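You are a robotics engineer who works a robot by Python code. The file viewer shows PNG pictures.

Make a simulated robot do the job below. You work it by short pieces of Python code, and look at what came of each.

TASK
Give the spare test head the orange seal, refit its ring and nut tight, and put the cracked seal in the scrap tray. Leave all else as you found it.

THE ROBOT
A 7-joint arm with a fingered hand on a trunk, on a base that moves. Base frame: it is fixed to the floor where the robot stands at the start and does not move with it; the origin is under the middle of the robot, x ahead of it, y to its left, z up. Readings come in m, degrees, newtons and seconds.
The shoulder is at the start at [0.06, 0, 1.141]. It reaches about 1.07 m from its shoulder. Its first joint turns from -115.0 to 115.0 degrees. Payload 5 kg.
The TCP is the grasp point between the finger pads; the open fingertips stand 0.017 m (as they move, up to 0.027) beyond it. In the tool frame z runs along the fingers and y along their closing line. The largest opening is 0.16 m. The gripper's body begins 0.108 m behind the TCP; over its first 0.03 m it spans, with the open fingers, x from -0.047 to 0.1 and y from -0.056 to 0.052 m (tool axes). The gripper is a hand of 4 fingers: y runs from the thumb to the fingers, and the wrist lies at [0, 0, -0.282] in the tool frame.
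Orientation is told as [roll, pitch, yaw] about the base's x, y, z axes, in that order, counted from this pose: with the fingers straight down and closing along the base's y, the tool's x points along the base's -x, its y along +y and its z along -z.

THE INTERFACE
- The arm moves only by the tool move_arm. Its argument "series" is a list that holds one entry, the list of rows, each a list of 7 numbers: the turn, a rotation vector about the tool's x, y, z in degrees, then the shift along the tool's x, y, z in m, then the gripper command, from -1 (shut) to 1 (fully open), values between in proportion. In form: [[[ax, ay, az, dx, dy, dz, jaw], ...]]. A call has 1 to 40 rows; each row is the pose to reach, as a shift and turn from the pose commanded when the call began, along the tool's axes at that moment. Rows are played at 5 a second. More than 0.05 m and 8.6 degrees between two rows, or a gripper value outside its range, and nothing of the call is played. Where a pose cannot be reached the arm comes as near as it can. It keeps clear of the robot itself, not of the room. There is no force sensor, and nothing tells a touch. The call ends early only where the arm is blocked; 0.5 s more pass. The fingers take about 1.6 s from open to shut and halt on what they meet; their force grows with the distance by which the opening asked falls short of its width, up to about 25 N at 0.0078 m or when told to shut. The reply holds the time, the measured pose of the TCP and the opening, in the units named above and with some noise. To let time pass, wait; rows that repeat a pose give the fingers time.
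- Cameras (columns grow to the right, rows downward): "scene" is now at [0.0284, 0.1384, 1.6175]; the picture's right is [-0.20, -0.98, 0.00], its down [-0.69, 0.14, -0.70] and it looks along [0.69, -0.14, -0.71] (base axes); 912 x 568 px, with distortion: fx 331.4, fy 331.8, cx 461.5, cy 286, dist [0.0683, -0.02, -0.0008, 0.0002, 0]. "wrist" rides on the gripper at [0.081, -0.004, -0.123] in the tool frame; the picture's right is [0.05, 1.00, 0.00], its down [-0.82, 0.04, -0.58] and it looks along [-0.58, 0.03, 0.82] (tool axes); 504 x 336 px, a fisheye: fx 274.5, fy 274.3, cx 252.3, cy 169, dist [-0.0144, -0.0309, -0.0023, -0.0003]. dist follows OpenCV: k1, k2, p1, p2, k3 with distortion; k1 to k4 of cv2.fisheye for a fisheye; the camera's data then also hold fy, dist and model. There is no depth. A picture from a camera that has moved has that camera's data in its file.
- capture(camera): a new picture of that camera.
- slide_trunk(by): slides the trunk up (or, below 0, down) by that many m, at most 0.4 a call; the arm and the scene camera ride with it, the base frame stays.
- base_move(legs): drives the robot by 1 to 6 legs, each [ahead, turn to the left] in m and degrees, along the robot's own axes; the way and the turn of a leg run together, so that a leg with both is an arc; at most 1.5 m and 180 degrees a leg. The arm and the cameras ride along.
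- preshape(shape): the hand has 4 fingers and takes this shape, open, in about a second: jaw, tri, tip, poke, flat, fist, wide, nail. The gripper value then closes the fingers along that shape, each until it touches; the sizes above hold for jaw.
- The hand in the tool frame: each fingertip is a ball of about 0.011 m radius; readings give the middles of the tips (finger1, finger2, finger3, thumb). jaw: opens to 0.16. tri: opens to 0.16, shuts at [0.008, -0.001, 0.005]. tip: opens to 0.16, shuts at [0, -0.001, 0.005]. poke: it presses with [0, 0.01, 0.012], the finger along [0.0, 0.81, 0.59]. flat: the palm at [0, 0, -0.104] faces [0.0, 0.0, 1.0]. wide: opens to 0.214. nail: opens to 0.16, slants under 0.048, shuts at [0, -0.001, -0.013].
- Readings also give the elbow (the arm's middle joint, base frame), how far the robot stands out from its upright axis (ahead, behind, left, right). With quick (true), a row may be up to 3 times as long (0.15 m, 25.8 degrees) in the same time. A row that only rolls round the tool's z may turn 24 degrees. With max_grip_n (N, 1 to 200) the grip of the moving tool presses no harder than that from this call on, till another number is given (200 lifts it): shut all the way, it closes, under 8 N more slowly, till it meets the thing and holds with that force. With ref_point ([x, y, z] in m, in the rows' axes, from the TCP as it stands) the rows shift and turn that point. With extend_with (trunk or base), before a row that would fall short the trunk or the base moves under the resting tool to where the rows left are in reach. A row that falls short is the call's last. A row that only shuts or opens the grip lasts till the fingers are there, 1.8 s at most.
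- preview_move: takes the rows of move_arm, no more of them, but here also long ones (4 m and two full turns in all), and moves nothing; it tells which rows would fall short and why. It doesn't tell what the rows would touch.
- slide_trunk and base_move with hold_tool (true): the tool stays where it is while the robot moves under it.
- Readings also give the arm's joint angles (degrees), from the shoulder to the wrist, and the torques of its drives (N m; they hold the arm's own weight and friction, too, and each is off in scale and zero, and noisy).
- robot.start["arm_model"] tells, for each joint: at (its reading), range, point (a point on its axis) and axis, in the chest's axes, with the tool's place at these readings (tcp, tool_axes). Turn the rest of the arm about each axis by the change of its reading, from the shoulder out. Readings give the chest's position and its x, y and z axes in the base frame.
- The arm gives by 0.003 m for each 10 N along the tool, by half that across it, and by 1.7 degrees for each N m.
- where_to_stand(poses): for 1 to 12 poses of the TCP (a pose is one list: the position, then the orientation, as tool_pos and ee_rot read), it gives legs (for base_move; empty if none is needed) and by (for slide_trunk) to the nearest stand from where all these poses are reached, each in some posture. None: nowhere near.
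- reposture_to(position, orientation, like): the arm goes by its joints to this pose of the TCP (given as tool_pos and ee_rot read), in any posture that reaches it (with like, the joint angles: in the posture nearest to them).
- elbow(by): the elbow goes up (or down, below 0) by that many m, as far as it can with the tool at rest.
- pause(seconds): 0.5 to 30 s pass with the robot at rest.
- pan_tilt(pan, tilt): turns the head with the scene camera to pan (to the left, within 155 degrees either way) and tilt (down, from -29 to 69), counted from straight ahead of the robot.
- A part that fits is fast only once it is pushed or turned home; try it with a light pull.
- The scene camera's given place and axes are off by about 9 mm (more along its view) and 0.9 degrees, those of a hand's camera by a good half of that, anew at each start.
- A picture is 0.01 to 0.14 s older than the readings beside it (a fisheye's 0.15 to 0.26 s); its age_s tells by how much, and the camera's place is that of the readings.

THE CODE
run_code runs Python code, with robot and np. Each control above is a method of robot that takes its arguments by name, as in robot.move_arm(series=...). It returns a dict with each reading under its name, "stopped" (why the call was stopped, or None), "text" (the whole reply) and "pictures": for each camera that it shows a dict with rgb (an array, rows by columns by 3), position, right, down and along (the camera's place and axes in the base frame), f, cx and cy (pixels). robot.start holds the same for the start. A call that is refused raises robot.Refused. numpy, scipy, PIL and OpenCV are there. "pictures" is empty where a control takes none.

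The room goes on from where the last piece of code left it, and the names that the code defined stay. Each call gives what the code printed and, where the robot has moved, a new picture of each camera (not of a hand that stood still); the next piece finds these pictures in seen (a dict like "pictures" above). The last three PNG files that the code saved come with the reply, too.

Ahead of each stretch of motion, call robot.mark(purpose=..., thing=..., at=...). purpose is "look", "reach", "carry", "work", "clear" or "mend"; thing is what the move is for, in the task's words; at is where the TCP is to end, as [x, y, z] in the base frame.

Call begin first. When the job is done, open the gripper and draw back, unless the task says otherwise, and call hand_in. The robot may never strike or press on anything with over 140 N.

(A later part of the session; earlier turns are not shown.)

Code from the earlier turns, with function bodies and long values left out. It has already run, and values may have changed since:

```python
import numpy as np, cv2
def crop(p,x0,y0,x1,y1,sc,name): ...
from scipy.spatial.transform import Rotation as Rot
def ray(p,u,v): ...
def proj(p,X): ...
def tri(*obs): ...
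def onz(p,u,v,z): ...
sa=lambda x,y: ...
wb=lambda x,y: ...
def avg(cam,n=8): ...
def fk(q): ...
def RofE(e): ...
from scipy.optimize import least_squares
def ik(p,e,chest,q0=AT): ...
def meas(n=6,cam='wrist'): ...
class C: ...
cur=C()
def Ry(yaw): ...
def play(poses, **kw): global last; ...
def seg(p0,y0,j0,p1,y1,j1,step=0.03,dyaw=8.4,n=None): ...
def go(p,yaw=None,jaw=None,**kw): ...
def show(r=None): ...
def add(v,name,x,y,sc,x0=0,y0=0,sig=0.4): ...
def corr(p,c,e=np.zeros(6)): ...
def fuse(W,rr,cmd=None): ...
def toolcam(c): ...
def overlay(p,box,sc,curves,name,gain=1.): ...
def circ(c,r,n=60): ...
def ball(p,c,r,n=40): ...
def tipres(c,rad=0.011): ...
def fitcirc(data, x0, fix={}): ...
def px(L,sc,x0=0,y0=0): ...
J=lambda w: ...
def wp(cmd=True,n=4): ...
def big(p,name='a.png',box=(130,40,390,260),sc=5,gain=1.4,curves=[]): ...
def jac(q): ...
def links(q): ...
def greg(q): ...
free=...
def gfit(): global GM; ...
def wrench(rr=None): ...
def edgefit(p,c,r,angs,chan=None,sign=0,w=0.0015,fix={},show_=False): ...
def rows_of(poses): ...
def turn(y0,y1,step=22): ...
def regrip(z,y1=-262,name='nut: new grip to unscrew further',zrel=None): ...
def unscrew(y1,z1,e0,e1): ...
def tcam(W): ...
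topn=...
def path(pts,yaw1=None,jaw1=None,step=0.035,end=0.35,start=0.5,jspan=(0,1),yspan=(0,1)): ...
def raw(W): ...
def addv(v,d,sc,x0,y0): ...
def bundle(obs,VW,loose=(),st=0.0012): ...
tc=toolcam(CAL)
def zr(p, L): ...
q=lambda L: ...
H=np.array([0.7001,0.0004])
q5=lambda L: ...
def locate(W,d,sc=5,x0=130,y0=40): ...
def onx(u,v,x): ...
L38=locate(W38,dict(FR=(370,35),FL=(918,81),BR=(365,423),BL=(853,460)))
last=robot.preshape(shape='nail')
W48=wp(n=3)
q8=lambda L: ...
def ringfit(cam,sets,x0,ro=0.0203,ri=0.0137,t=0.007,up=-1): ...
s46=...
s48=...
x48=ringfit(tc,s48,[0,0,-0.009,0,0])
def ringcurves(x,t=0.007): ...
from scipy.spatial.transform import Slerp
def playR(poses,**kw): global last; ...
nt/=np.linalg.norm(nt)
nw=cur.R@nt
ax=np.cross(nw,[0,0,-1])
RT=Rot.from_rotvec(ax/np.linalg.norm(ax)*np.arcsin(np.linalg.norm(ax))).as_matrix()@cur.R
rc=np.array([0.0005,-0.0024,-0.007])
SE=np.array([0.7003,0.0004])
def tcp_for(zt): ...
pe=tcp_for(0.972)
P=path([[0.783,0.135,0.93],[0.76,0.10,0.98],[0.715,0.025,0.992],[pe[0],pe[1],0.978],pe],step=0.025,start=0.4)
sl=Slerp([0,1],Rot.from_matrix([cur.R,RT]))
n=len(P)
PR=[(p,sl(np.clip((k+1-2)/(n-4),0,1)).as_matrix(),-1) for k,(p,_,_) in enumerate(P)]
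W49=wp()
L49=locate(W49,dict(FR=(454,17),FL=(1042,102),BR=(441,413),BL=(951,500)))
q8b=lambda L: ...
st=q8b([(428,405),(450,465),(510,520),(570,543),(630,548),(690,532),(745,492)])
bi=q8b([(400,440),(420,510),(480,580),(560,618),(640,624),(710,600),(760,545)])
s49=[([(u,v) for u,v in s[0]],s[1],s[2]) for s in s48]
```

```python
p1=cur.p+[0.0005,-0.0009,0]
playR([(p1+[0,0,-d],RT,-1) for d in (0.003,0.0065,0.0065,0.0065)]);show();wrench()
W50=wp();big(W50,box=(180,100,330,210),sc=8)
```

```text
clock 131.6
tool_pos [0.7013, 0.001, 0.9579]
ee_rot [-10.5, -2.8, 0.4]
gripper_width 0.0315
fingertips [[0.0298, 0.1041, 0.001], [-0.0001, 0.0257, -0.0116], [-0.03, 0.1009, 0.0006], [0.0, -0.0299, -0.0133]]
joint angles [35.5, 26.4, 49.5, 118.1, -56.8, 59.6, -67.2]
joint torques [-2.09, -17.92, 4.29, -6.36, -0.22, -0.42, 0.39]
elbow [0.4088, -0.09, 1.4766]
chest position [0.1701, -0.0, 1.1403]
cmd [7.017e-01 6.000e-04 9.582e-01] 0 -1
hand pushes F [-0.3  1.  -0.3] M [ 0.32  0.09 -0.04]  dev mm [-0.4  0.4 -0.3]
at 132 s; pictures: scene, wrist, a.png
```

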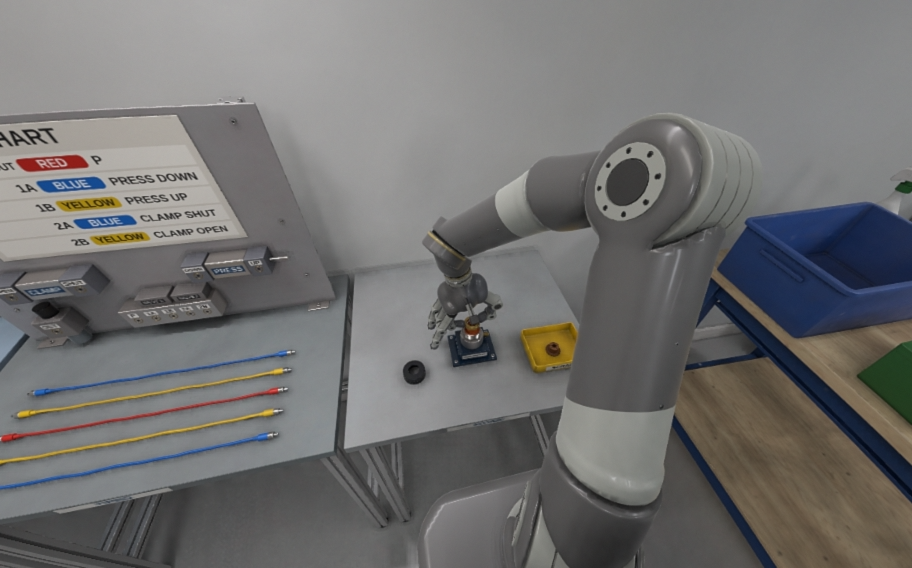

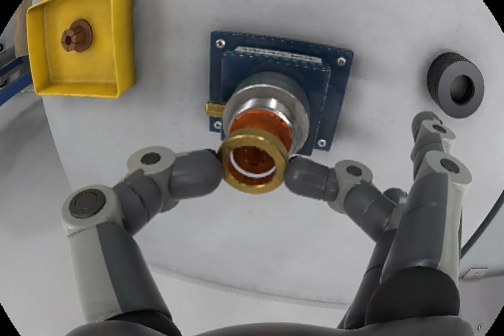

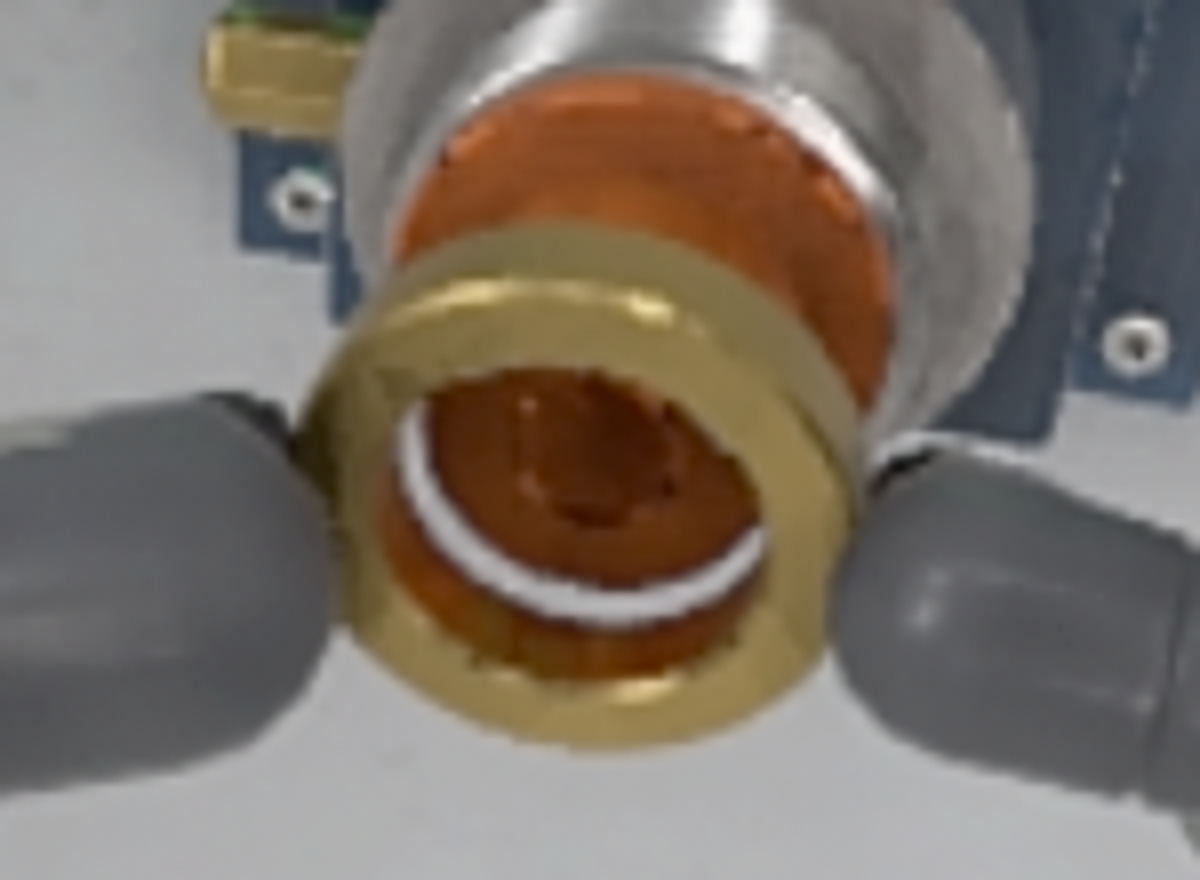

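```python
p1=cur.p.copy()
playR([(p1+[0,0,-d],RT,-1) for d in (0.002,0.004,0.006,0.006)]);show();w=wrench()
W51=wp();big(W51,box=(180,100,330,210),sc=8)
```

```text
clock 132.5
tool_pos [0.7021, 0.0014, 0.9525]
ee_rot [-10.4, -2.9, 0.2]
gripper_width 0.0307
fingertips [[0.0298, 0.1041, 0.001], [-0.0003, 0.0256, -0.0108], [-0.0297, 0.1001, 0.0025], [0.0, -0.0304, -0.0143]]
joint angles [35.0, 27.1, 48.9, 118.3, -57.5, 59.0, -66.2]
joint torques [-1.95, -18.41, 4.13, -6.03, -0.26, -0.5, 0.46]
elbow [0.4115, -0.093, 1.4744]
chest position [0.1702, -0.0001, 1.1403]
cmd [7.017e-01 6.000e-04 9.522e-01] 0 -1
hand pushes F [-0.3  0.7 -0.7] M [ 0.31 -0.05 -0.08]  dev mm [0.4 0.8 0.3]
at 133 s; pictures: scene, wrist, a.png
```

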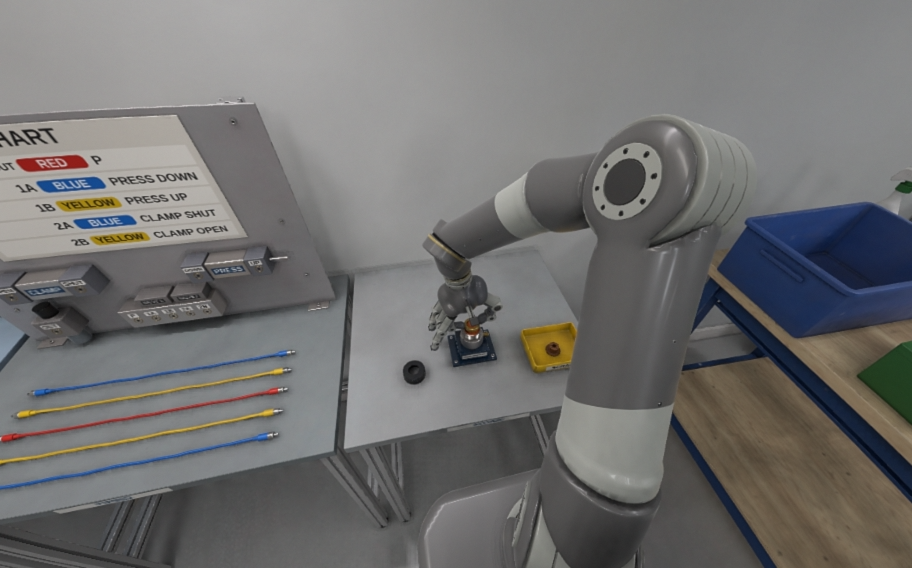

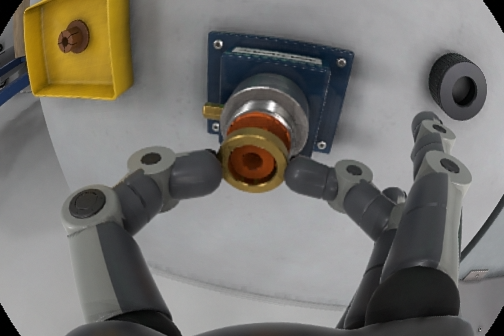

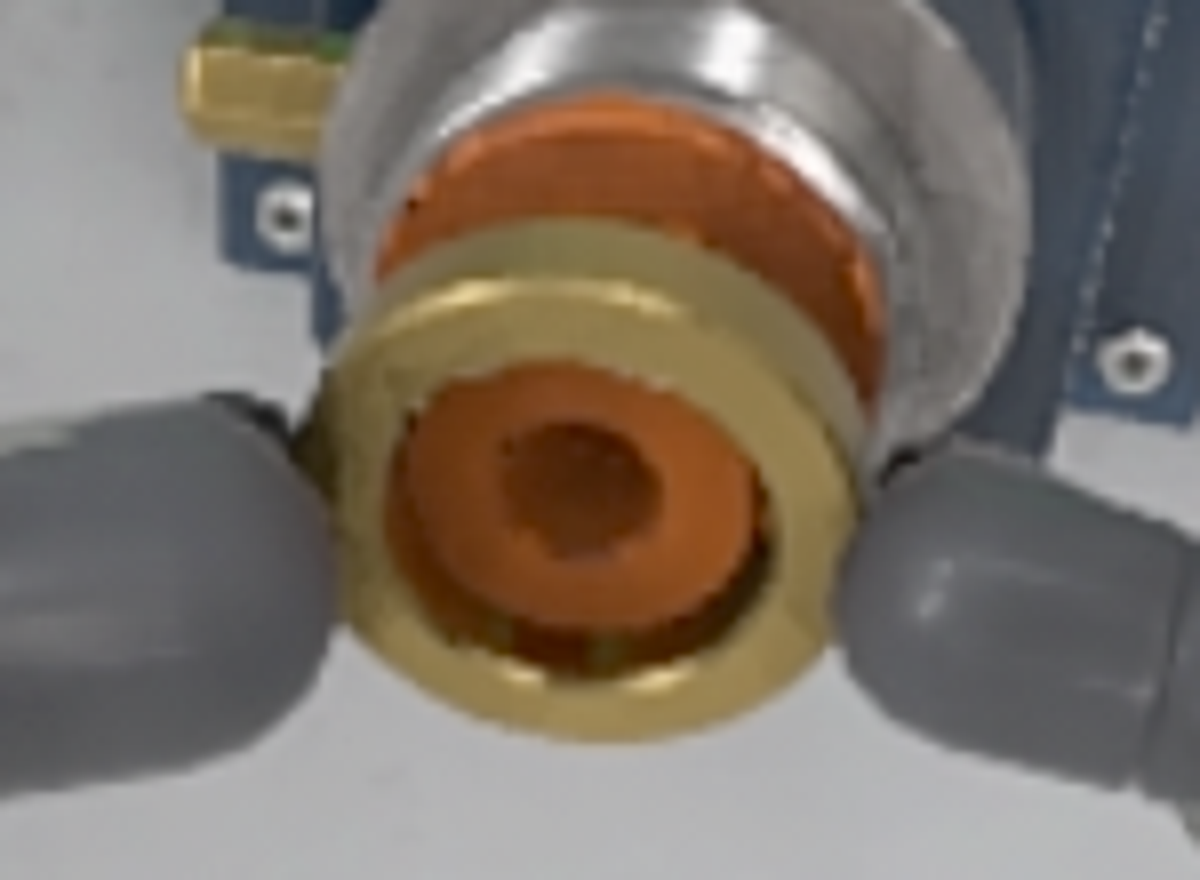

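```python
p1=cur.p+[0,-0.0005,0]
playR([(p1+[0,0,-d],RT,-1) for d in (0.002,0.004,0.006,0.006)]);show();w=wrench()
W52=wp();big(W52,box=(180,100,330,210),sc=8)
```

```text
clock 133.5
tool_pos [0.7017, 0.0004, 0.9468]
ee_rot [-10.4, -2.9, 0.2]
gripper_width 0.0307
fingertips [[0.0298, 0.1041, 0.001], [-0.0003, 0.0256, -0.0108], [-0.0297, 0.1001, 0.0025], [0.0, -0.0304, -0.0143]]
joint angles [34.6, 27.7, 48.3, 118.5, -58.1, 58.3, -65.4]
joint torques [-1.51, -18.58, 4.6, -6.41, -0.36, -0.47, 0.46]
elbow [0.4143, -0.0897, 1.4724]
chest position [0.1701, -0.0001, 1.1403]
cmd [7.017e-01 1.000e-04 9.462e-01] 0 -1
hand pushes F [0.1 0.5 0.1] M [ 0.33  0.02 -0.09]  dev mm [0.  0.3 0.6]
at 134 s; pictures: scene, wrist, a.png
```

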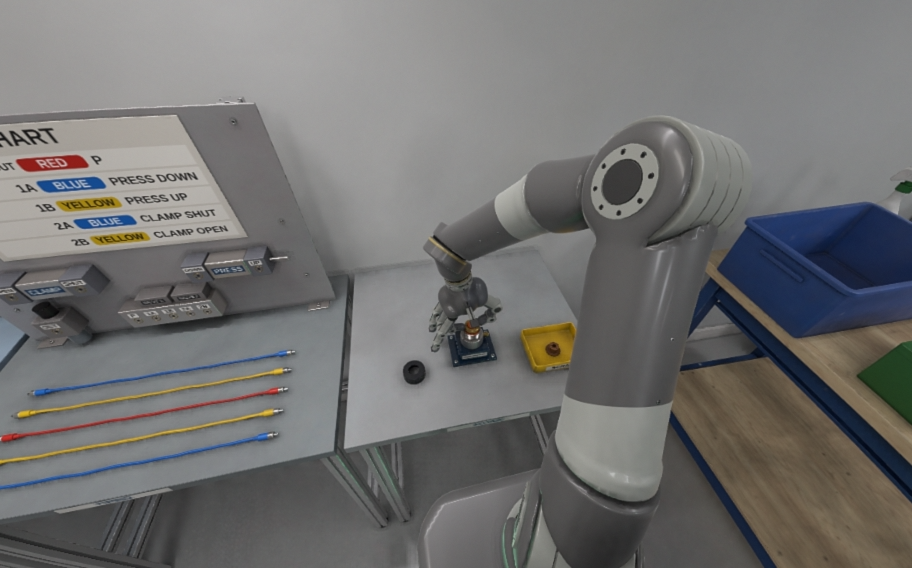

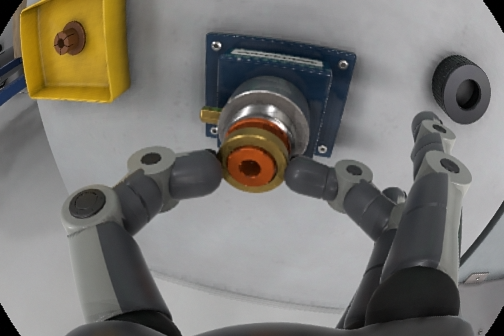

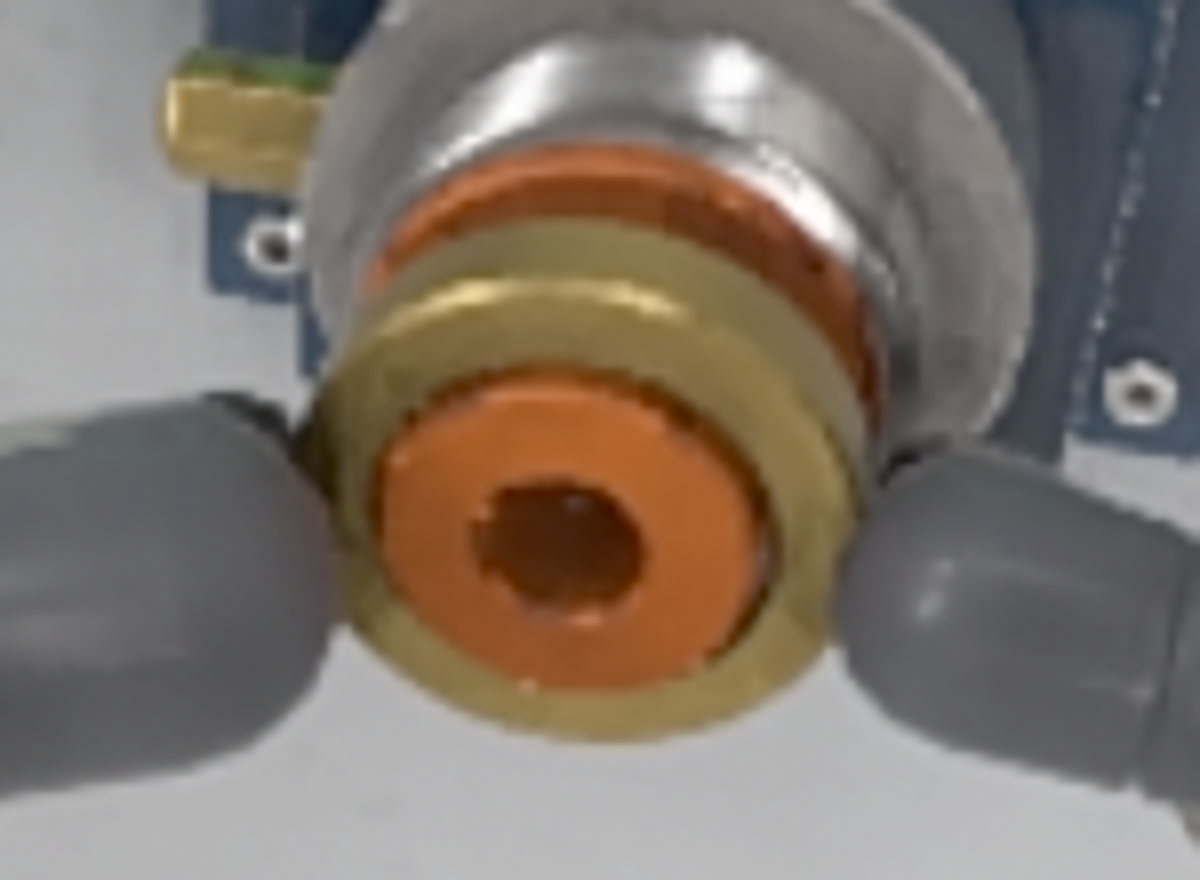

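```python
p1=cur.p+[0,-0.0002,0]
playR([(p1+[0,0,-d],RT,-1) for d in (0.003,0.005,0.005)]);show();w=wrench()
robot.mark(purpose='clear',thing='ring',at=[*H,0.98])
p1=cur.p.copy()
playR([(p1,RT,J(0.040)),(p1,RT,J(0.048)),(p1,RT,J(0.048))]);show();wrench()
W53=wp();big(W53,box=(180,100,330,210),sc=8)
```

```text
clock 134.2
tool_pos [0.7025, 0.0016, 0.9428]
ee_rot [-10.4, -2.9, 0.2]
gripper_width 0.0307
fingertips [[0.0298, 0.1041, 0.001], [-0.0003, 0.0256, -0.0108], [-0.0297, 0.1001, 0.0025], [0.0, -0.0304, -0.0143]]
joint angles [34.9, 28.6, 48.8, 118.7, -59.3, 58.1, -64.2]
joint torques [-2.08, -18.37, 4.34, -5.77, -0.31, -0.52, 0.39]
elbow [0.4202, -0.0951, 1.4671]
chest position [0.1699, 0.0001, 1.1405]
cmd [ 7.017e-01 -1.000e-04  9.412e-01] 0 -1
hand pushes F [-0.   0.8 -1.4] M [ 0.27  0.01 -0.02]  dev mm [0.8 1.7 1.6]
clock 135.9
tool_pos [0.7026, 0.0016, 0.9423]
ee_rot [-10.4, -2.8, 0.4]
gripper_width 0.0486
fingertips [[0.0304, 0.1218, -0.0114], [0.0004, 0.034, -0.0106], [-0.0301, 0.1248, -0.0149], [0.0007, -0.0362, -0.0137]]
joint angles [34.8, 28.6, 48.8, 118.7, -59.3, 58.1, -64.2]
joint torques [-1.85, -17.9, 4.38, -5.73, -0.24, -0.36, 0.43]
elbow [0.4202, -0.0951, 1.4671]
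chest position [0.1701, -0.0001, 1.1405]
cmd [ 7.017e-01 -1.000e-04  9.412e-01] 0 -0.4
hand pushes F [-0.1  0.7 -1.7] M [ 0.27  0.1  -0.08]  dev mm [0.9 1.7 1.1]
at 136 s; pictures: scene, wrist, a.png
```

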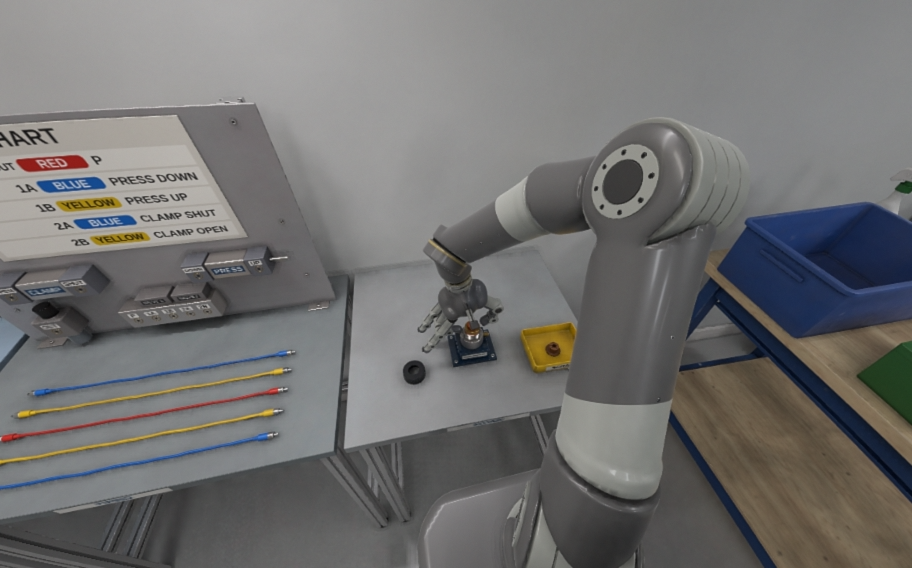

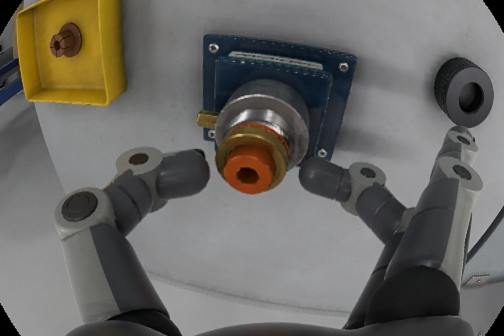

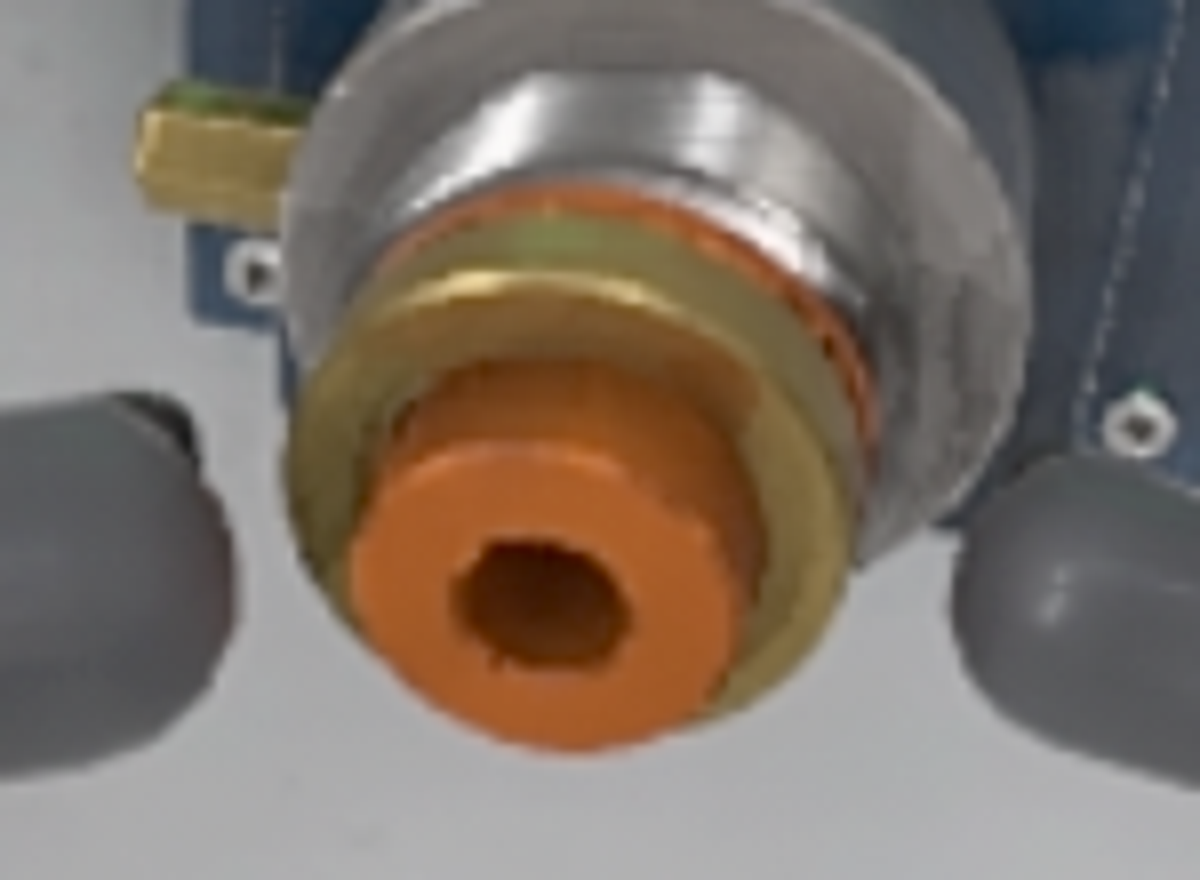

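```python
p1=cur.p.copy();sl=Slerp([0,1],Rot.from_matrix([RT,Ry(0)]))
playR([(p1+[0,0,d],sl(f).as_matrix(),J(0.048)) for d,f in ((0.008,0),(0.022,0.1),(0.038,0.55),(0.048,1))])
cur.yaw=0
nut=fitcirc([(L38,px([(416,50),(432,52),(443,66),(440,86),(425,96),(408,93),(400,78),(404,59)],1))],[.655,.16,.875,.028],{2:0.875});print(nut)
NUT=np.array([0.6557,0.1613])
robot.mark(purpose='reach',thing='nut',at=[*NUT,0.87])
play(path([[0.685,0.06,0.995],[0.66,0.14,0.96],[*NUT,0.915]],yaw1=85,step=0.035,start=0.8,end=0.6));show()
last=robot.preshape(shape='jaw');cur.jaw=1;show()
W54=wp();big(W54,box=(130,20,390,240))
```

```text
(array([0.6558, 0.1655, 0.875 , 0.0275]), np.float64(1.3))
clock 139.7
tool_pos [0.6574, 0.1621, 0.9139]
ee_rot [0.1, 0.1, 84.9]
gripper_width 0.0486
fingertips [[0.0294, 0.1222, -0.0134], [0.0004, 0.034, -0.0106], [-0.0293, 0.1241, -0.0155], [0.0007, -0.0362, -0.0137]]
joint angles [31.2, 40.9, 64.1, 119.9, -65.1, 60.3, -129.3]
joint torques [-2.05, -17.59, 7.44, -4.85, -0.01, -0.25, 0.38]
elbow [0.4784, -0.112, 1.4209]
chest position [0.1698, -0.0001, 1.1404]
cmd [0.6557 0.1613 0.915 ] 85.0 -0.4
clock 140.6
tool_pos [0.6577, 0.1622, 0.914]
ee_rot [0.2, 0.1, 84.7]
gripper_width 0.159
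fingertips [[0.0299, 0.0925, 0.0055], [0.0, 0.0902, 0.007], [-0.0296, 0.0941, 0.0049], [0.0005, -0.0895, 0.0043]]
joint angles [31.2, 40.9, 64.2, 119.9, -65.1, 60.2, -129.2]
joint torques [-2.08, -18.41, 7.44, -4.98, 0.02, -0.33, 0.34]
elbow [0.4787, -0.1075, 1.4198]
chest position [0.1701, -0.0, 1.1404]
cmd [0.6557 0.1613 0.915 ] 85.0 1
at 141 s; pictures: scene, wrist, a.png
```

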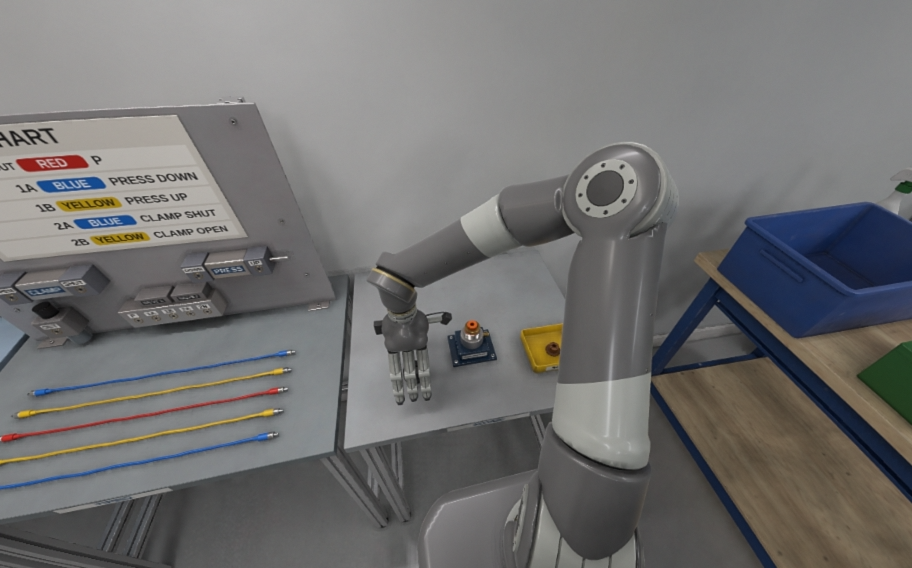

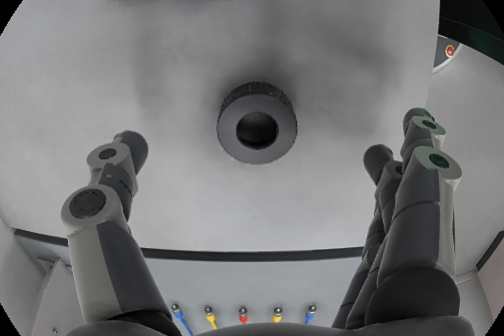

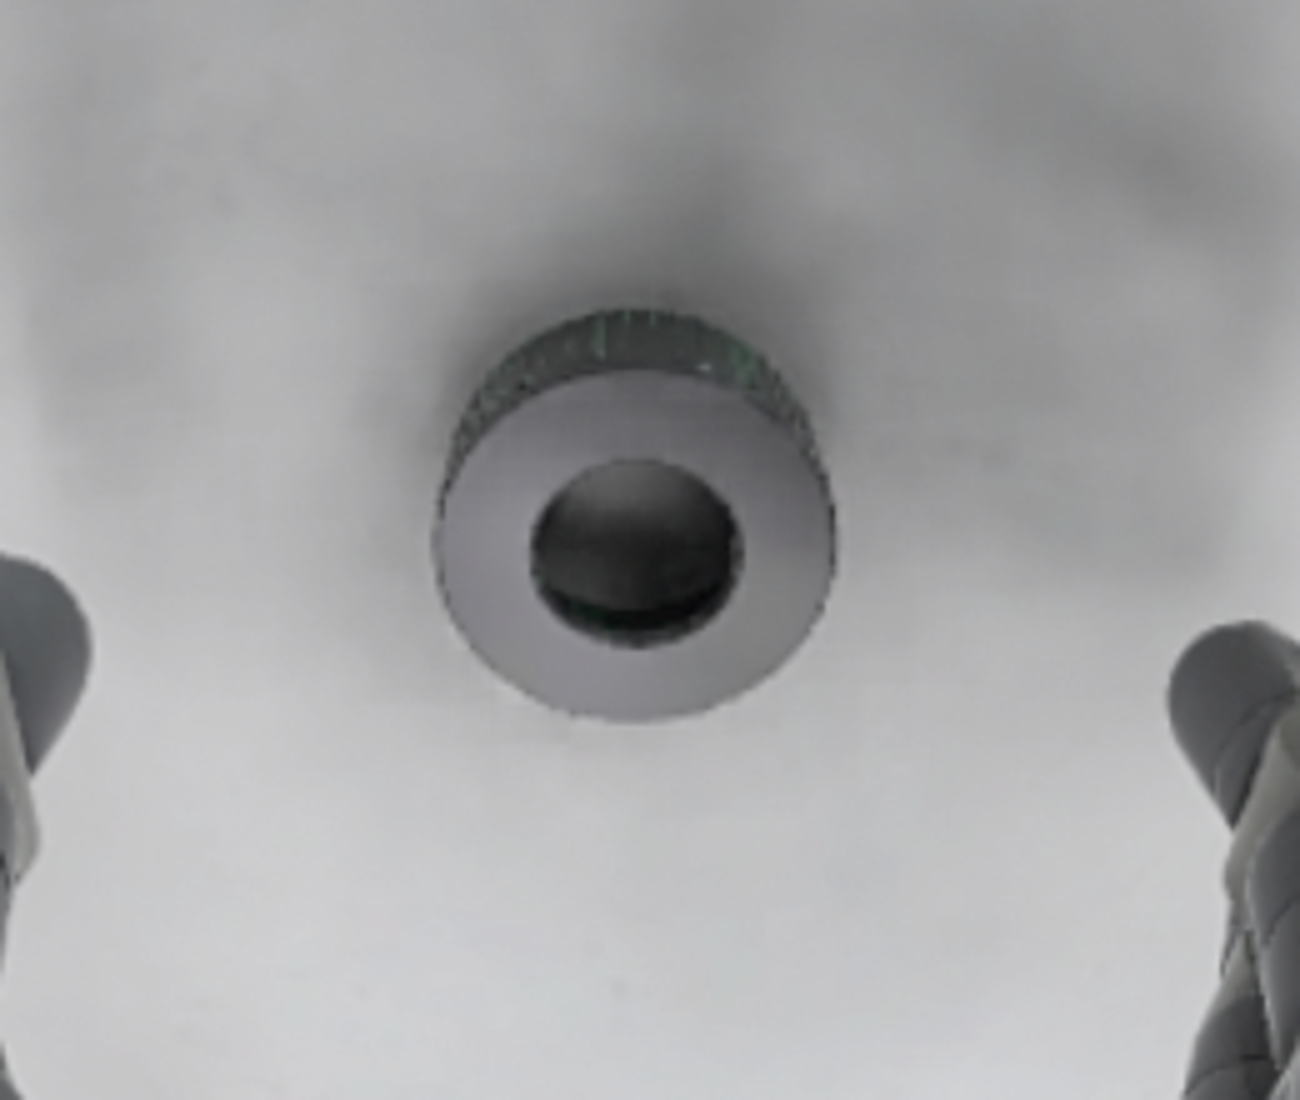

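```python
A=fitcirc([(W54,px([(435,540),(460,460),(535,395),(636,368),(740,395),(812,462),(838,545),(812,635),(735,700),(632,723),(535,700),(460,632)],5,130,20))],[.655,.16,.875,.028],{2:0.875});print(A,W54['tp'])
off=cur.p-W54['tp'];print(off)
NUT=A[0][:2]+off[:2]-(Ry(85)@np.array([0,-0.001,0]))[:2];print(NUT)
zg=0.8705+off[2]
play(path([[*NUT,0.89],[*NUT,zg]],jaw1=J(0.075),step=0.008,jspan=(0,0.9))+[([*NUT,zg],85,J(0.07)),([*NUT,zg],85,-1),([*NUT,zg],85,-1)],max_grip_n=200);show();wrench()
W55=wp();big(W55)
```

```text
(array([0.6552, 0.164 , 0.875 , 0.0278]), np.float64(0.16)) [0.65686837 0.16213799 0.9142996 ]
[-0.00116837 -0.00083799  0.0007004 ]
[0.65303544 0.16324917]
clock 144.4
tool_pos [0.6532, 0.1639, 0.8715]
ee_rot [0.2, 0.1, 84.7]
gripper_width 0.0478
fingertips [[0.0309, 0.0253, 0.0058], [-0.0005, 0.0374, 0.0059], [-0.0302, 0.0259, 0.0059], [0.0008, -0.0418, 0.0041]]
joint angles [27.2, 44.4, 58.9, 120.9, -69.1, 55.4, -123.6]
joint torques [-2.0, -19.0, 7.64, -3.67, 0.05, -0.35, 0.32]
elbow [0.4998, -0.1017, 1.4025]
chest position [0.1701, -0.0, 1.1404]
cmd [0.653  0.1632 0.8712] 85 -1
hand pushes F [ 0.   0.2 -1. ] M [-0.08  0.09  0.04]  dev mm [0.2 0.7 0.3]
at 144 s; pictures: scene, wrist, a.png
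```

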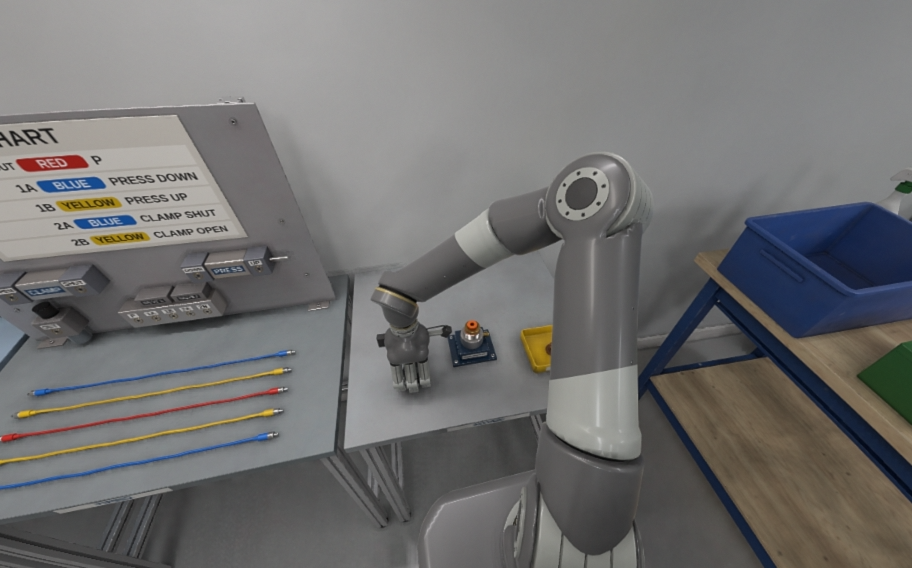

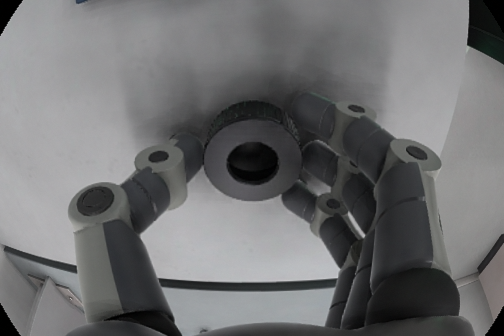

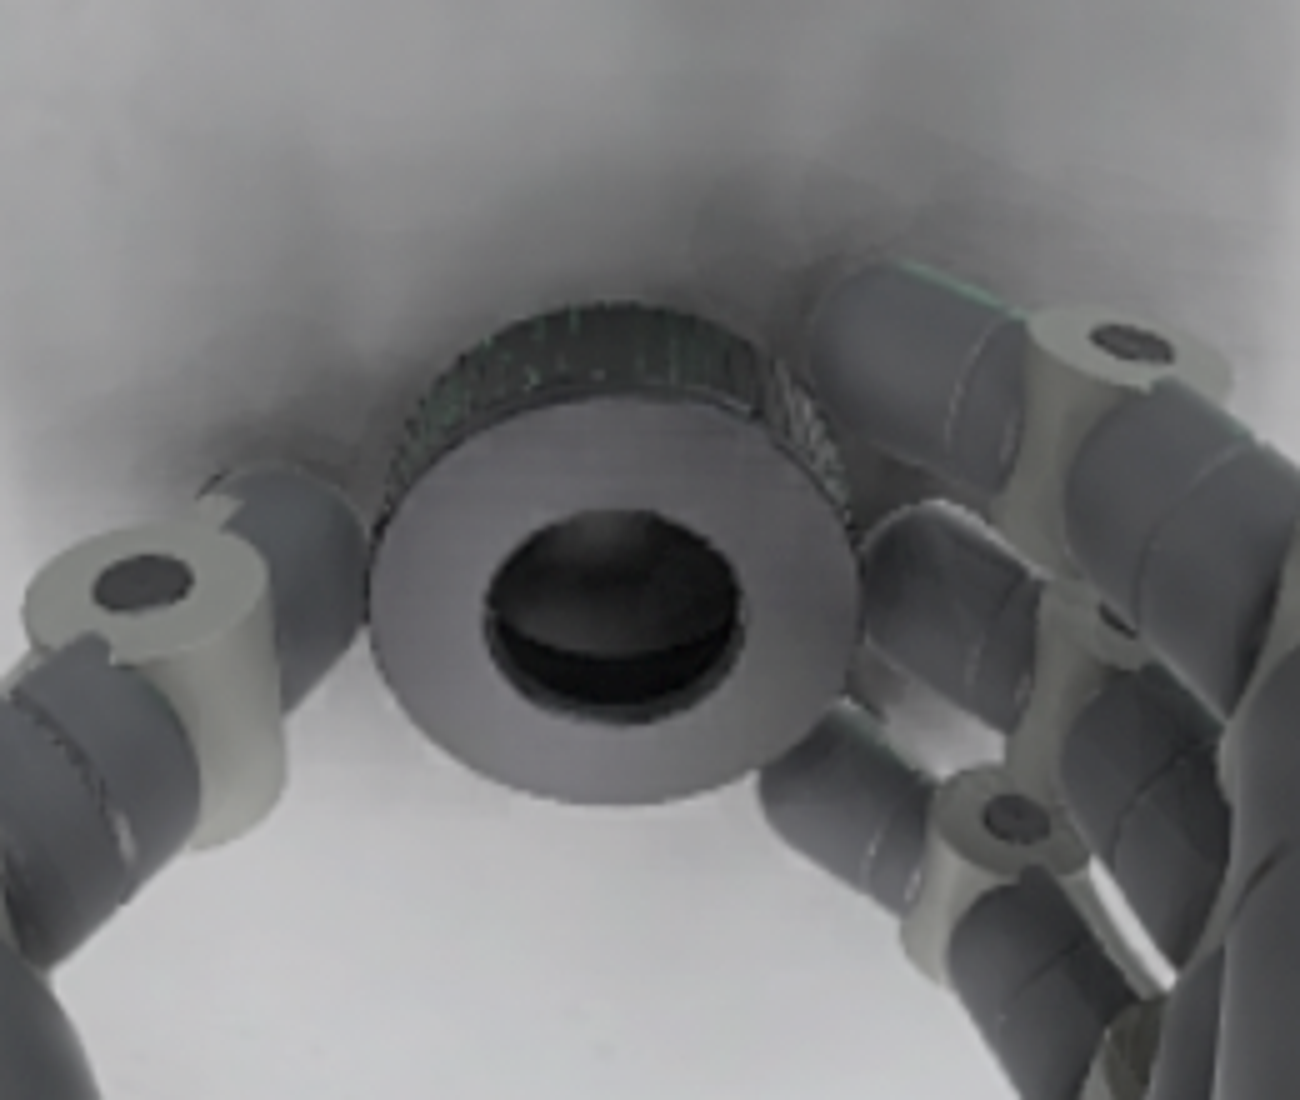

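```python
free.append((last['joint angles'],last['joint torques']))
robot.mark(purpose='carry',thing='nut',at=[*H,0.955])
G=H+[-0.0008,-0.0007]
P=[(cur.p.copy(),85,-1)]*2+path([[*NUT,0.90],[0.66,0.14,0.965],[0.682,0.06,0.998],[0.698,0.006,0.996],[*G,0.984]],step=0.033,start=0.25)
play(P+[P[-1]]*2);show();wrench()
W56=wp();big(W56,box=(130,10,390,230))
```

```text
clock 147.3
tool_pos [0.7002, 0.0011, 0.9842]
ee_rot [0.3, 0.1, 84.7]
gripper_width 0.0394
fingertips [[0.0299, 0.0197, 0.0076], [-0.0003, 0.0348, 0.0066], [-0.0294, 0.0158, 0.0053], [-0.0004, -0.0376, 0.003]]
joint angles [56.0, 36.7, 71.0, 115.1, -60.4, 69.4, -158.8]
joint torques [-2.1, -17.5, 7.52, -6.15, -0.11, -0.47, 0.37]
elbow [0.3965, -0.1799, 1.4436]
chest position [0.1701, -0.0001, 1.1406]
cmd [ 6.993e-01 -3.000e-04  9.840e-01] 85.0 -1.0
hand pushes F [-0.   0.1  0.4] M [-0.19 -0.06 -0.  ]  dev mm [0.9 1.4 0.2]
at 147 s; pictures: scene, wrist, a.png
```

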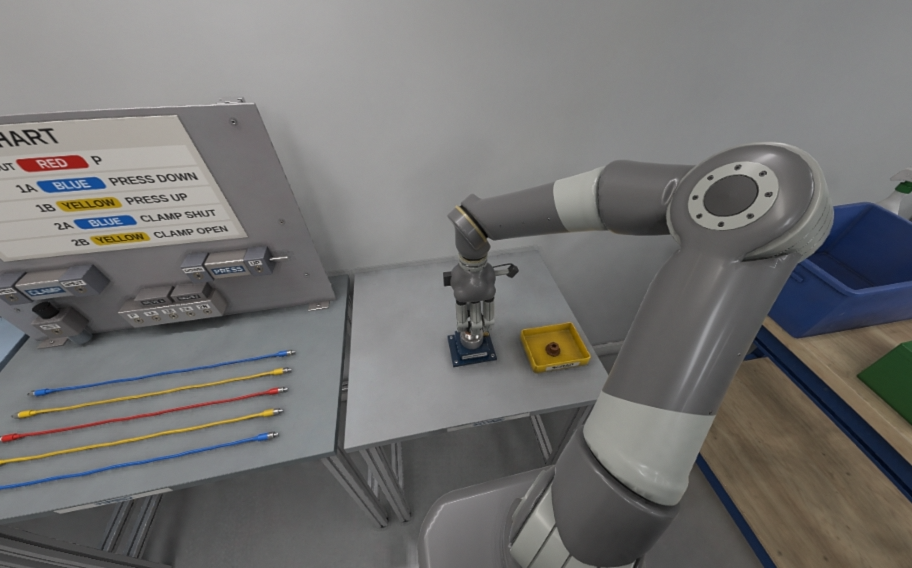

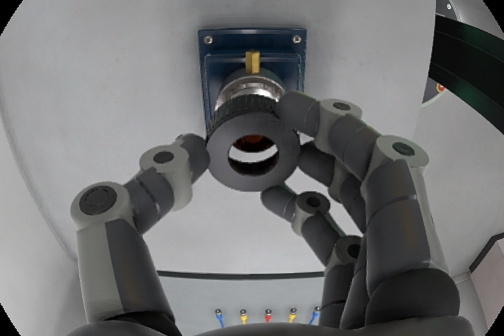

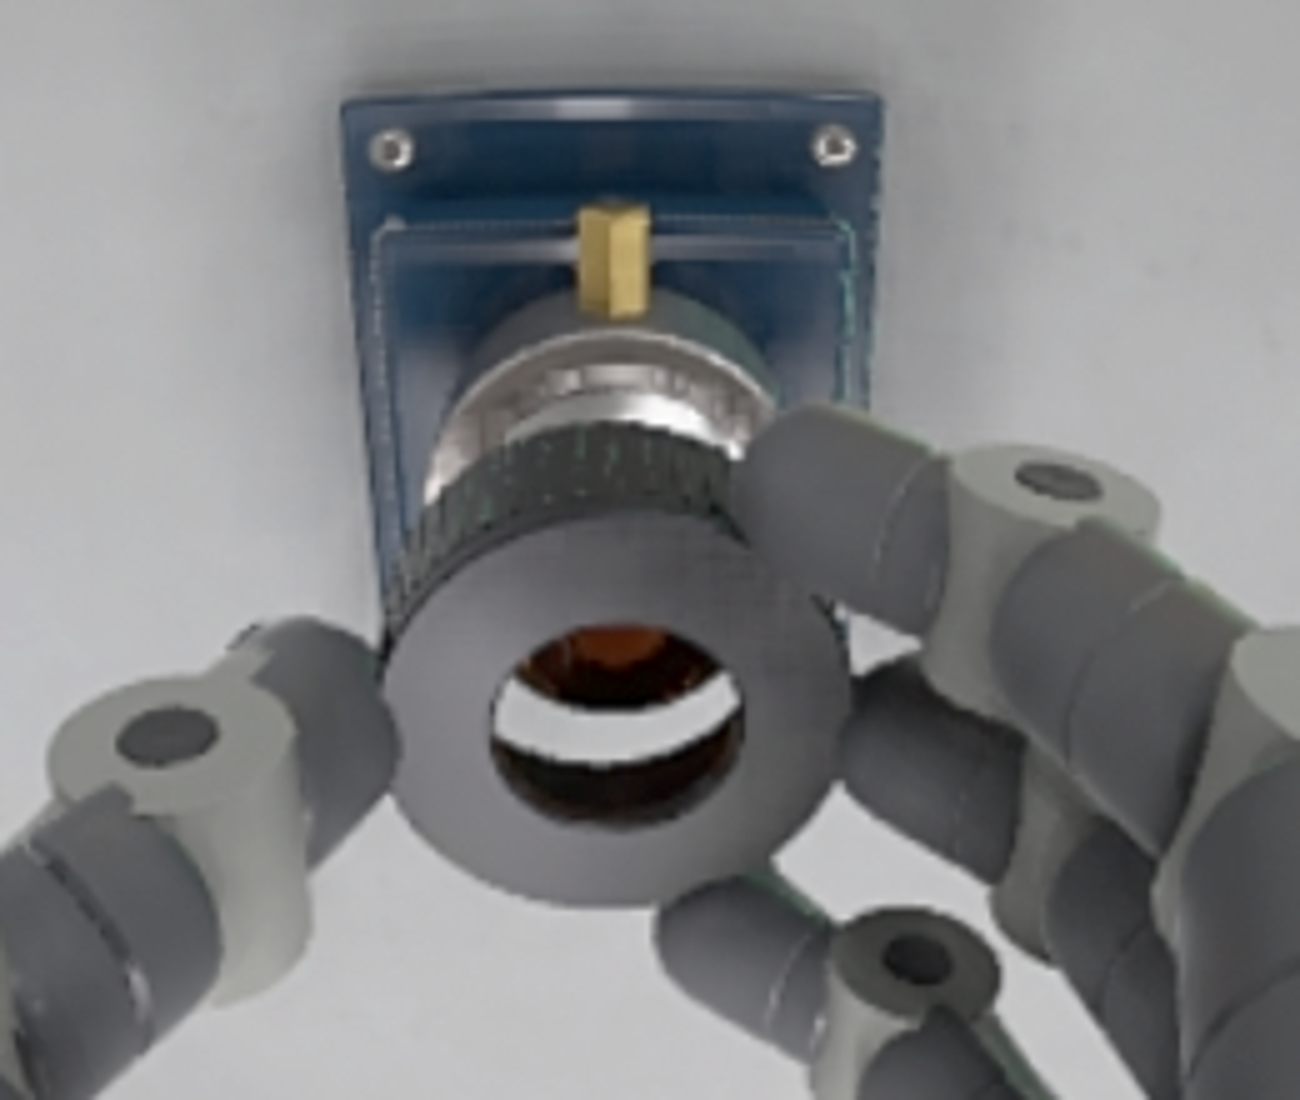

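```python
W57=wp(n=3)
L57=locate(W57,dict(BR=(391,149),FR=(833,146)),5,130,10)
big(W57,box=(195,85,315,200),sc=10,gain=2.0)
print(np.abs(W57['rgb'].astype(int)-W56['rgb']).mean())
```

```text
tool by vision [0.6989 0.001  0.9846] dev from cmd [-0.4  1.3  0.6] rot [0.   0.   0.28] res [-0.   0.   0.1 -0. ]
1.9326282596371882
at 147 s; pictures: a.png
```

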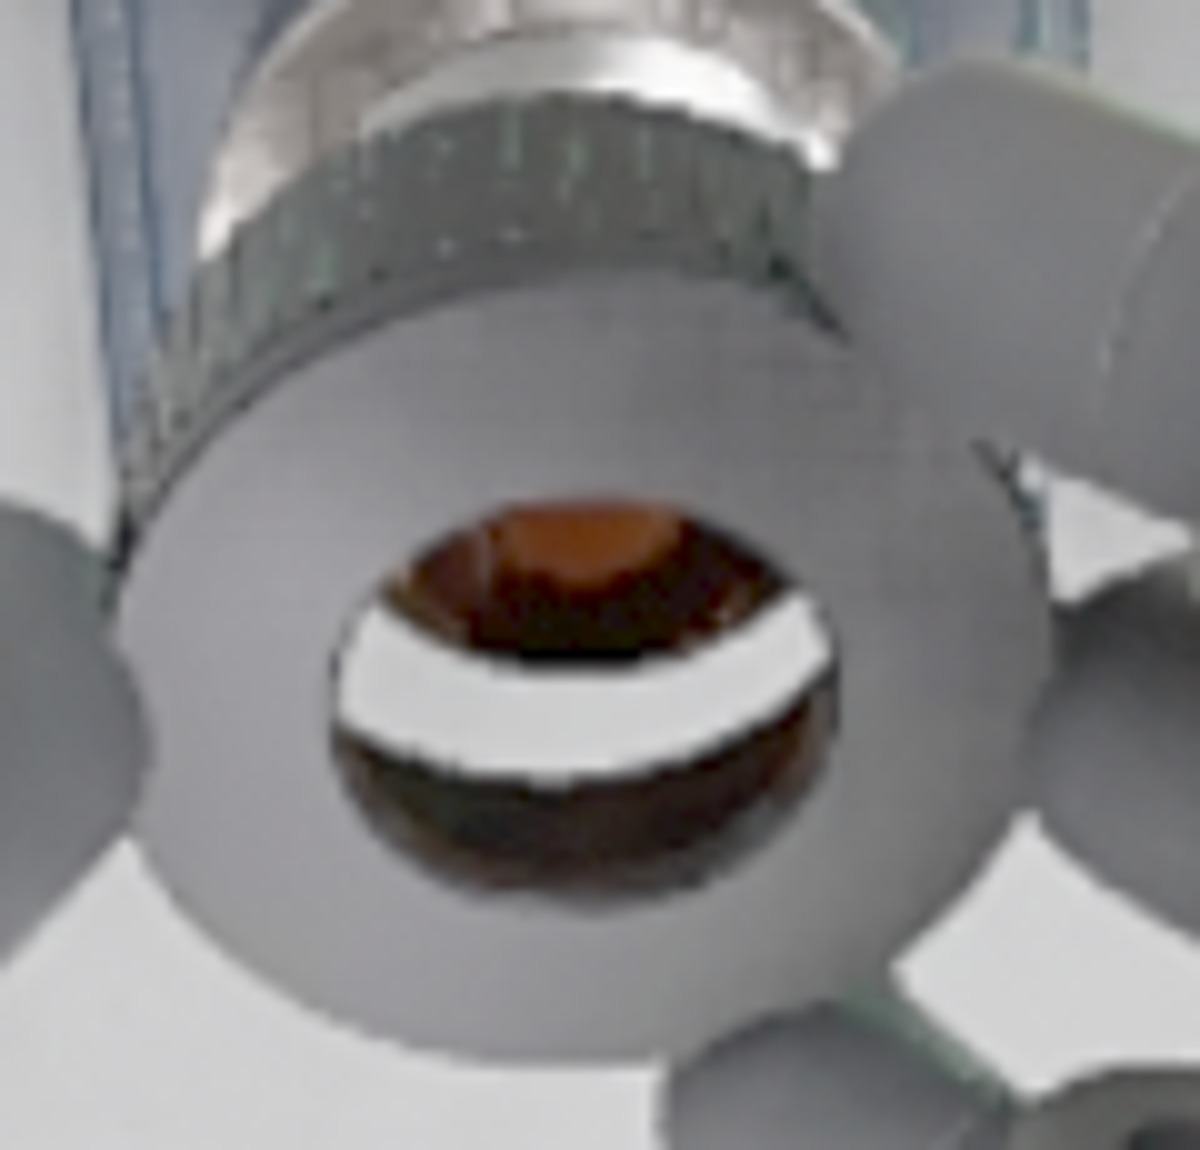

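```python
def posefit(cam,sets,x0,rad,t=0.025,up=-1,free_r=False):
    def f(x):
        n=np.array([x[3],x[4],1.]);n/=np.linalg.norm(n);out=[]
        rr=x[5:] if free_r else rad
        for (L,dz),r_ in zip(sets,rr):
            c=x[:3]-up*n*dz*t
            for u,v in L:
                o,d=ray(cam,u,v);X=o+d*((c-o)@n)/(d@n);out.append(np.linalg.norm(X-c)-r_)
        if free_r: out+=[(x[2]-x0[2])*10,x[3]*0.5,x[4]*0.5]
        return np.array(out)*1000
    r=least_squares(f,np.array(list(x0)+(list(rad) if free_r else []),float),x_scale=0.001)
    print('top centre',r.x[:3].round(4),'tilt deg',np.degrees(np.arctan(r.x[3:5])).round(1),'radii',r.x[5:].round(4),'rms',np.sqrt(np.mean(r.fun**2)).round(2));return r.x
a8=lambda L:px(L,8,190,80);a10=lambda L:px(L,10,195,85)
s22=[(topn,0),(a8([(315,690),(350,590),(440,535),(540,520),(650,545),(735,615),(762,700),(730,800),(640,865),(540,880),(430,860),(345,790)]),0),(a8([(215,335),(270,265),(350,205),(440,175),(520,168),(620,175),(700,210)]),1),(a8([(335,705),(420,745),(530,765),(650,745),(740,690)]),1)]
x22=posefit(tc,s22,[0,0,-0.0095,0,0],[0.0275,0.0148,0.0285,0.0235],free_r=True);NR=x22[5:]
s57=[(a10([(120,620),(165,505),(260,395),(380,325),(500,285),(620,272),(740,285),(830,335),(1035,545),(1052,620),(1000,850),(900,960),(640,1065),(520,1062),(400,1045),(280,995),(180,920),(135,855)]),0),
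(a10([(328,700),(360,605),(440,530),(520,503),(600,497),(700,515),(790,575),(840,670),(825,780),(750,865),(600,915),(470,890),(370,815)]),0),
(a10([(205,265),(270,205),(360,140),(460,103),(560,93),(660,103),(750,135),(800,165)]),1),(a10([(340,718),(420,760),(550,782),(680,768),(770,720),(830,665)]),1)]
x57=posefit(tc,s57,[0,0,0.005,0,0],NR)
w57=posefit(L57,s57,[0.7,0,0.98,0,0],NR,up=1)
print('seal top',fitcirc([(L57,a10([(385,600),(450,650),(560,672),(660,665),(740,635),(795,590)]))],[.7,0,.956,.013],{2:0.956}))
print('ring top',fitcirc([(L57,a10([(385,600),(450,650),(560,672),(660,665),(740,635),(795,590)]))],[.7,0,.956,.013],{2:0.9465}))
```

```text
top centre [ 0.0016  0.0008 -0.0095] tilt deg [-0.  0.] radii [0.0278 0.015  0.0285 0.0234] rms 0.32
top centre [-0.0002 -0.001   0.005 ] tilt deg [ 1.8 -3.4] radii [] rms 0.35
top centre [0.6999 0.0011 0.9796] tilt deg [-3.   2.1] radii [] rms 0.35
seal top (array([ 0.6996, -0.005 ,  0.956 ,  0.0181]), np.float64(0.17))
ring top (array([ 6.997e-01, -2.000e-04,  9.465e-01,  1.920e-02]), np.float64(0.18))
at 147 s; pictures: none, as the robot has not moved
```

```python
cur.R=Ry(85)
nw=np.array([w57[3],w57[4],1.]);nw/=np.linalg.norm(nw);ax=np.cross(nw,[0,0,1]);rv=ax/np.linalg.norm(ax)*np.arcsin(np.linalg.norm(ax))
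piv=cur.p+np.array([0.001,0.0001,-0.005]);p0=cur.p.copy();R85=cur.R.copy()
def nutpose(f,d):
    Q=Rot.from_rotvec(rv*f).as_matrix();return (piv+Q@(p0-piv)+np.array([0.0002,-0.0007,0])*f+[0,0,-d],Q@R85,-1)
robot.mark(purpose='carry',thing='nut',at=[*H,0.963])
playR([nutpose(f,d) for f,d in ((0.5,0.002),(1,0.005),(1,0.009),(1,0.013),(1,0.016),(1,0.016))]);show();wrench()
W58=wp();big(W58,box=(130,10,390,230))
```

```text
clock 148.7
tool_pos [0.6998, -0.0011, 0.9686]
ee_rot [3.2, -1.6, 84.6]
gripper_width 0.0394
fingertips [[0.0299, 0.0197, 0.0076], [-0.0003, 0.0348, 0.0066], [-0.0294, 0.0158, 0.0053], [-0.0004, -0.0376, 0.003]]
joint angles [54.5, 40.0, 68.7, 113.1, -60.2, 71.0, -161.0]
joint torques [-1.09, -18.62, 8.13, -5.64, 0.09, -0.38, 0.46]
elbow [0.4114, -0.1897, 1.4254]
chest position [0.1702, -0.0, 1.1406]
cmd [ 0.6998 -0.0012  0.968 ] 85.0 -1
hand pushes F [-0.1 -0.8  0.6] M [-0.04 -0.22 -0.1 ]  dev mm [0.  0.1 0.6]
at 149 s; pictures: scene, wrist, a.png
```

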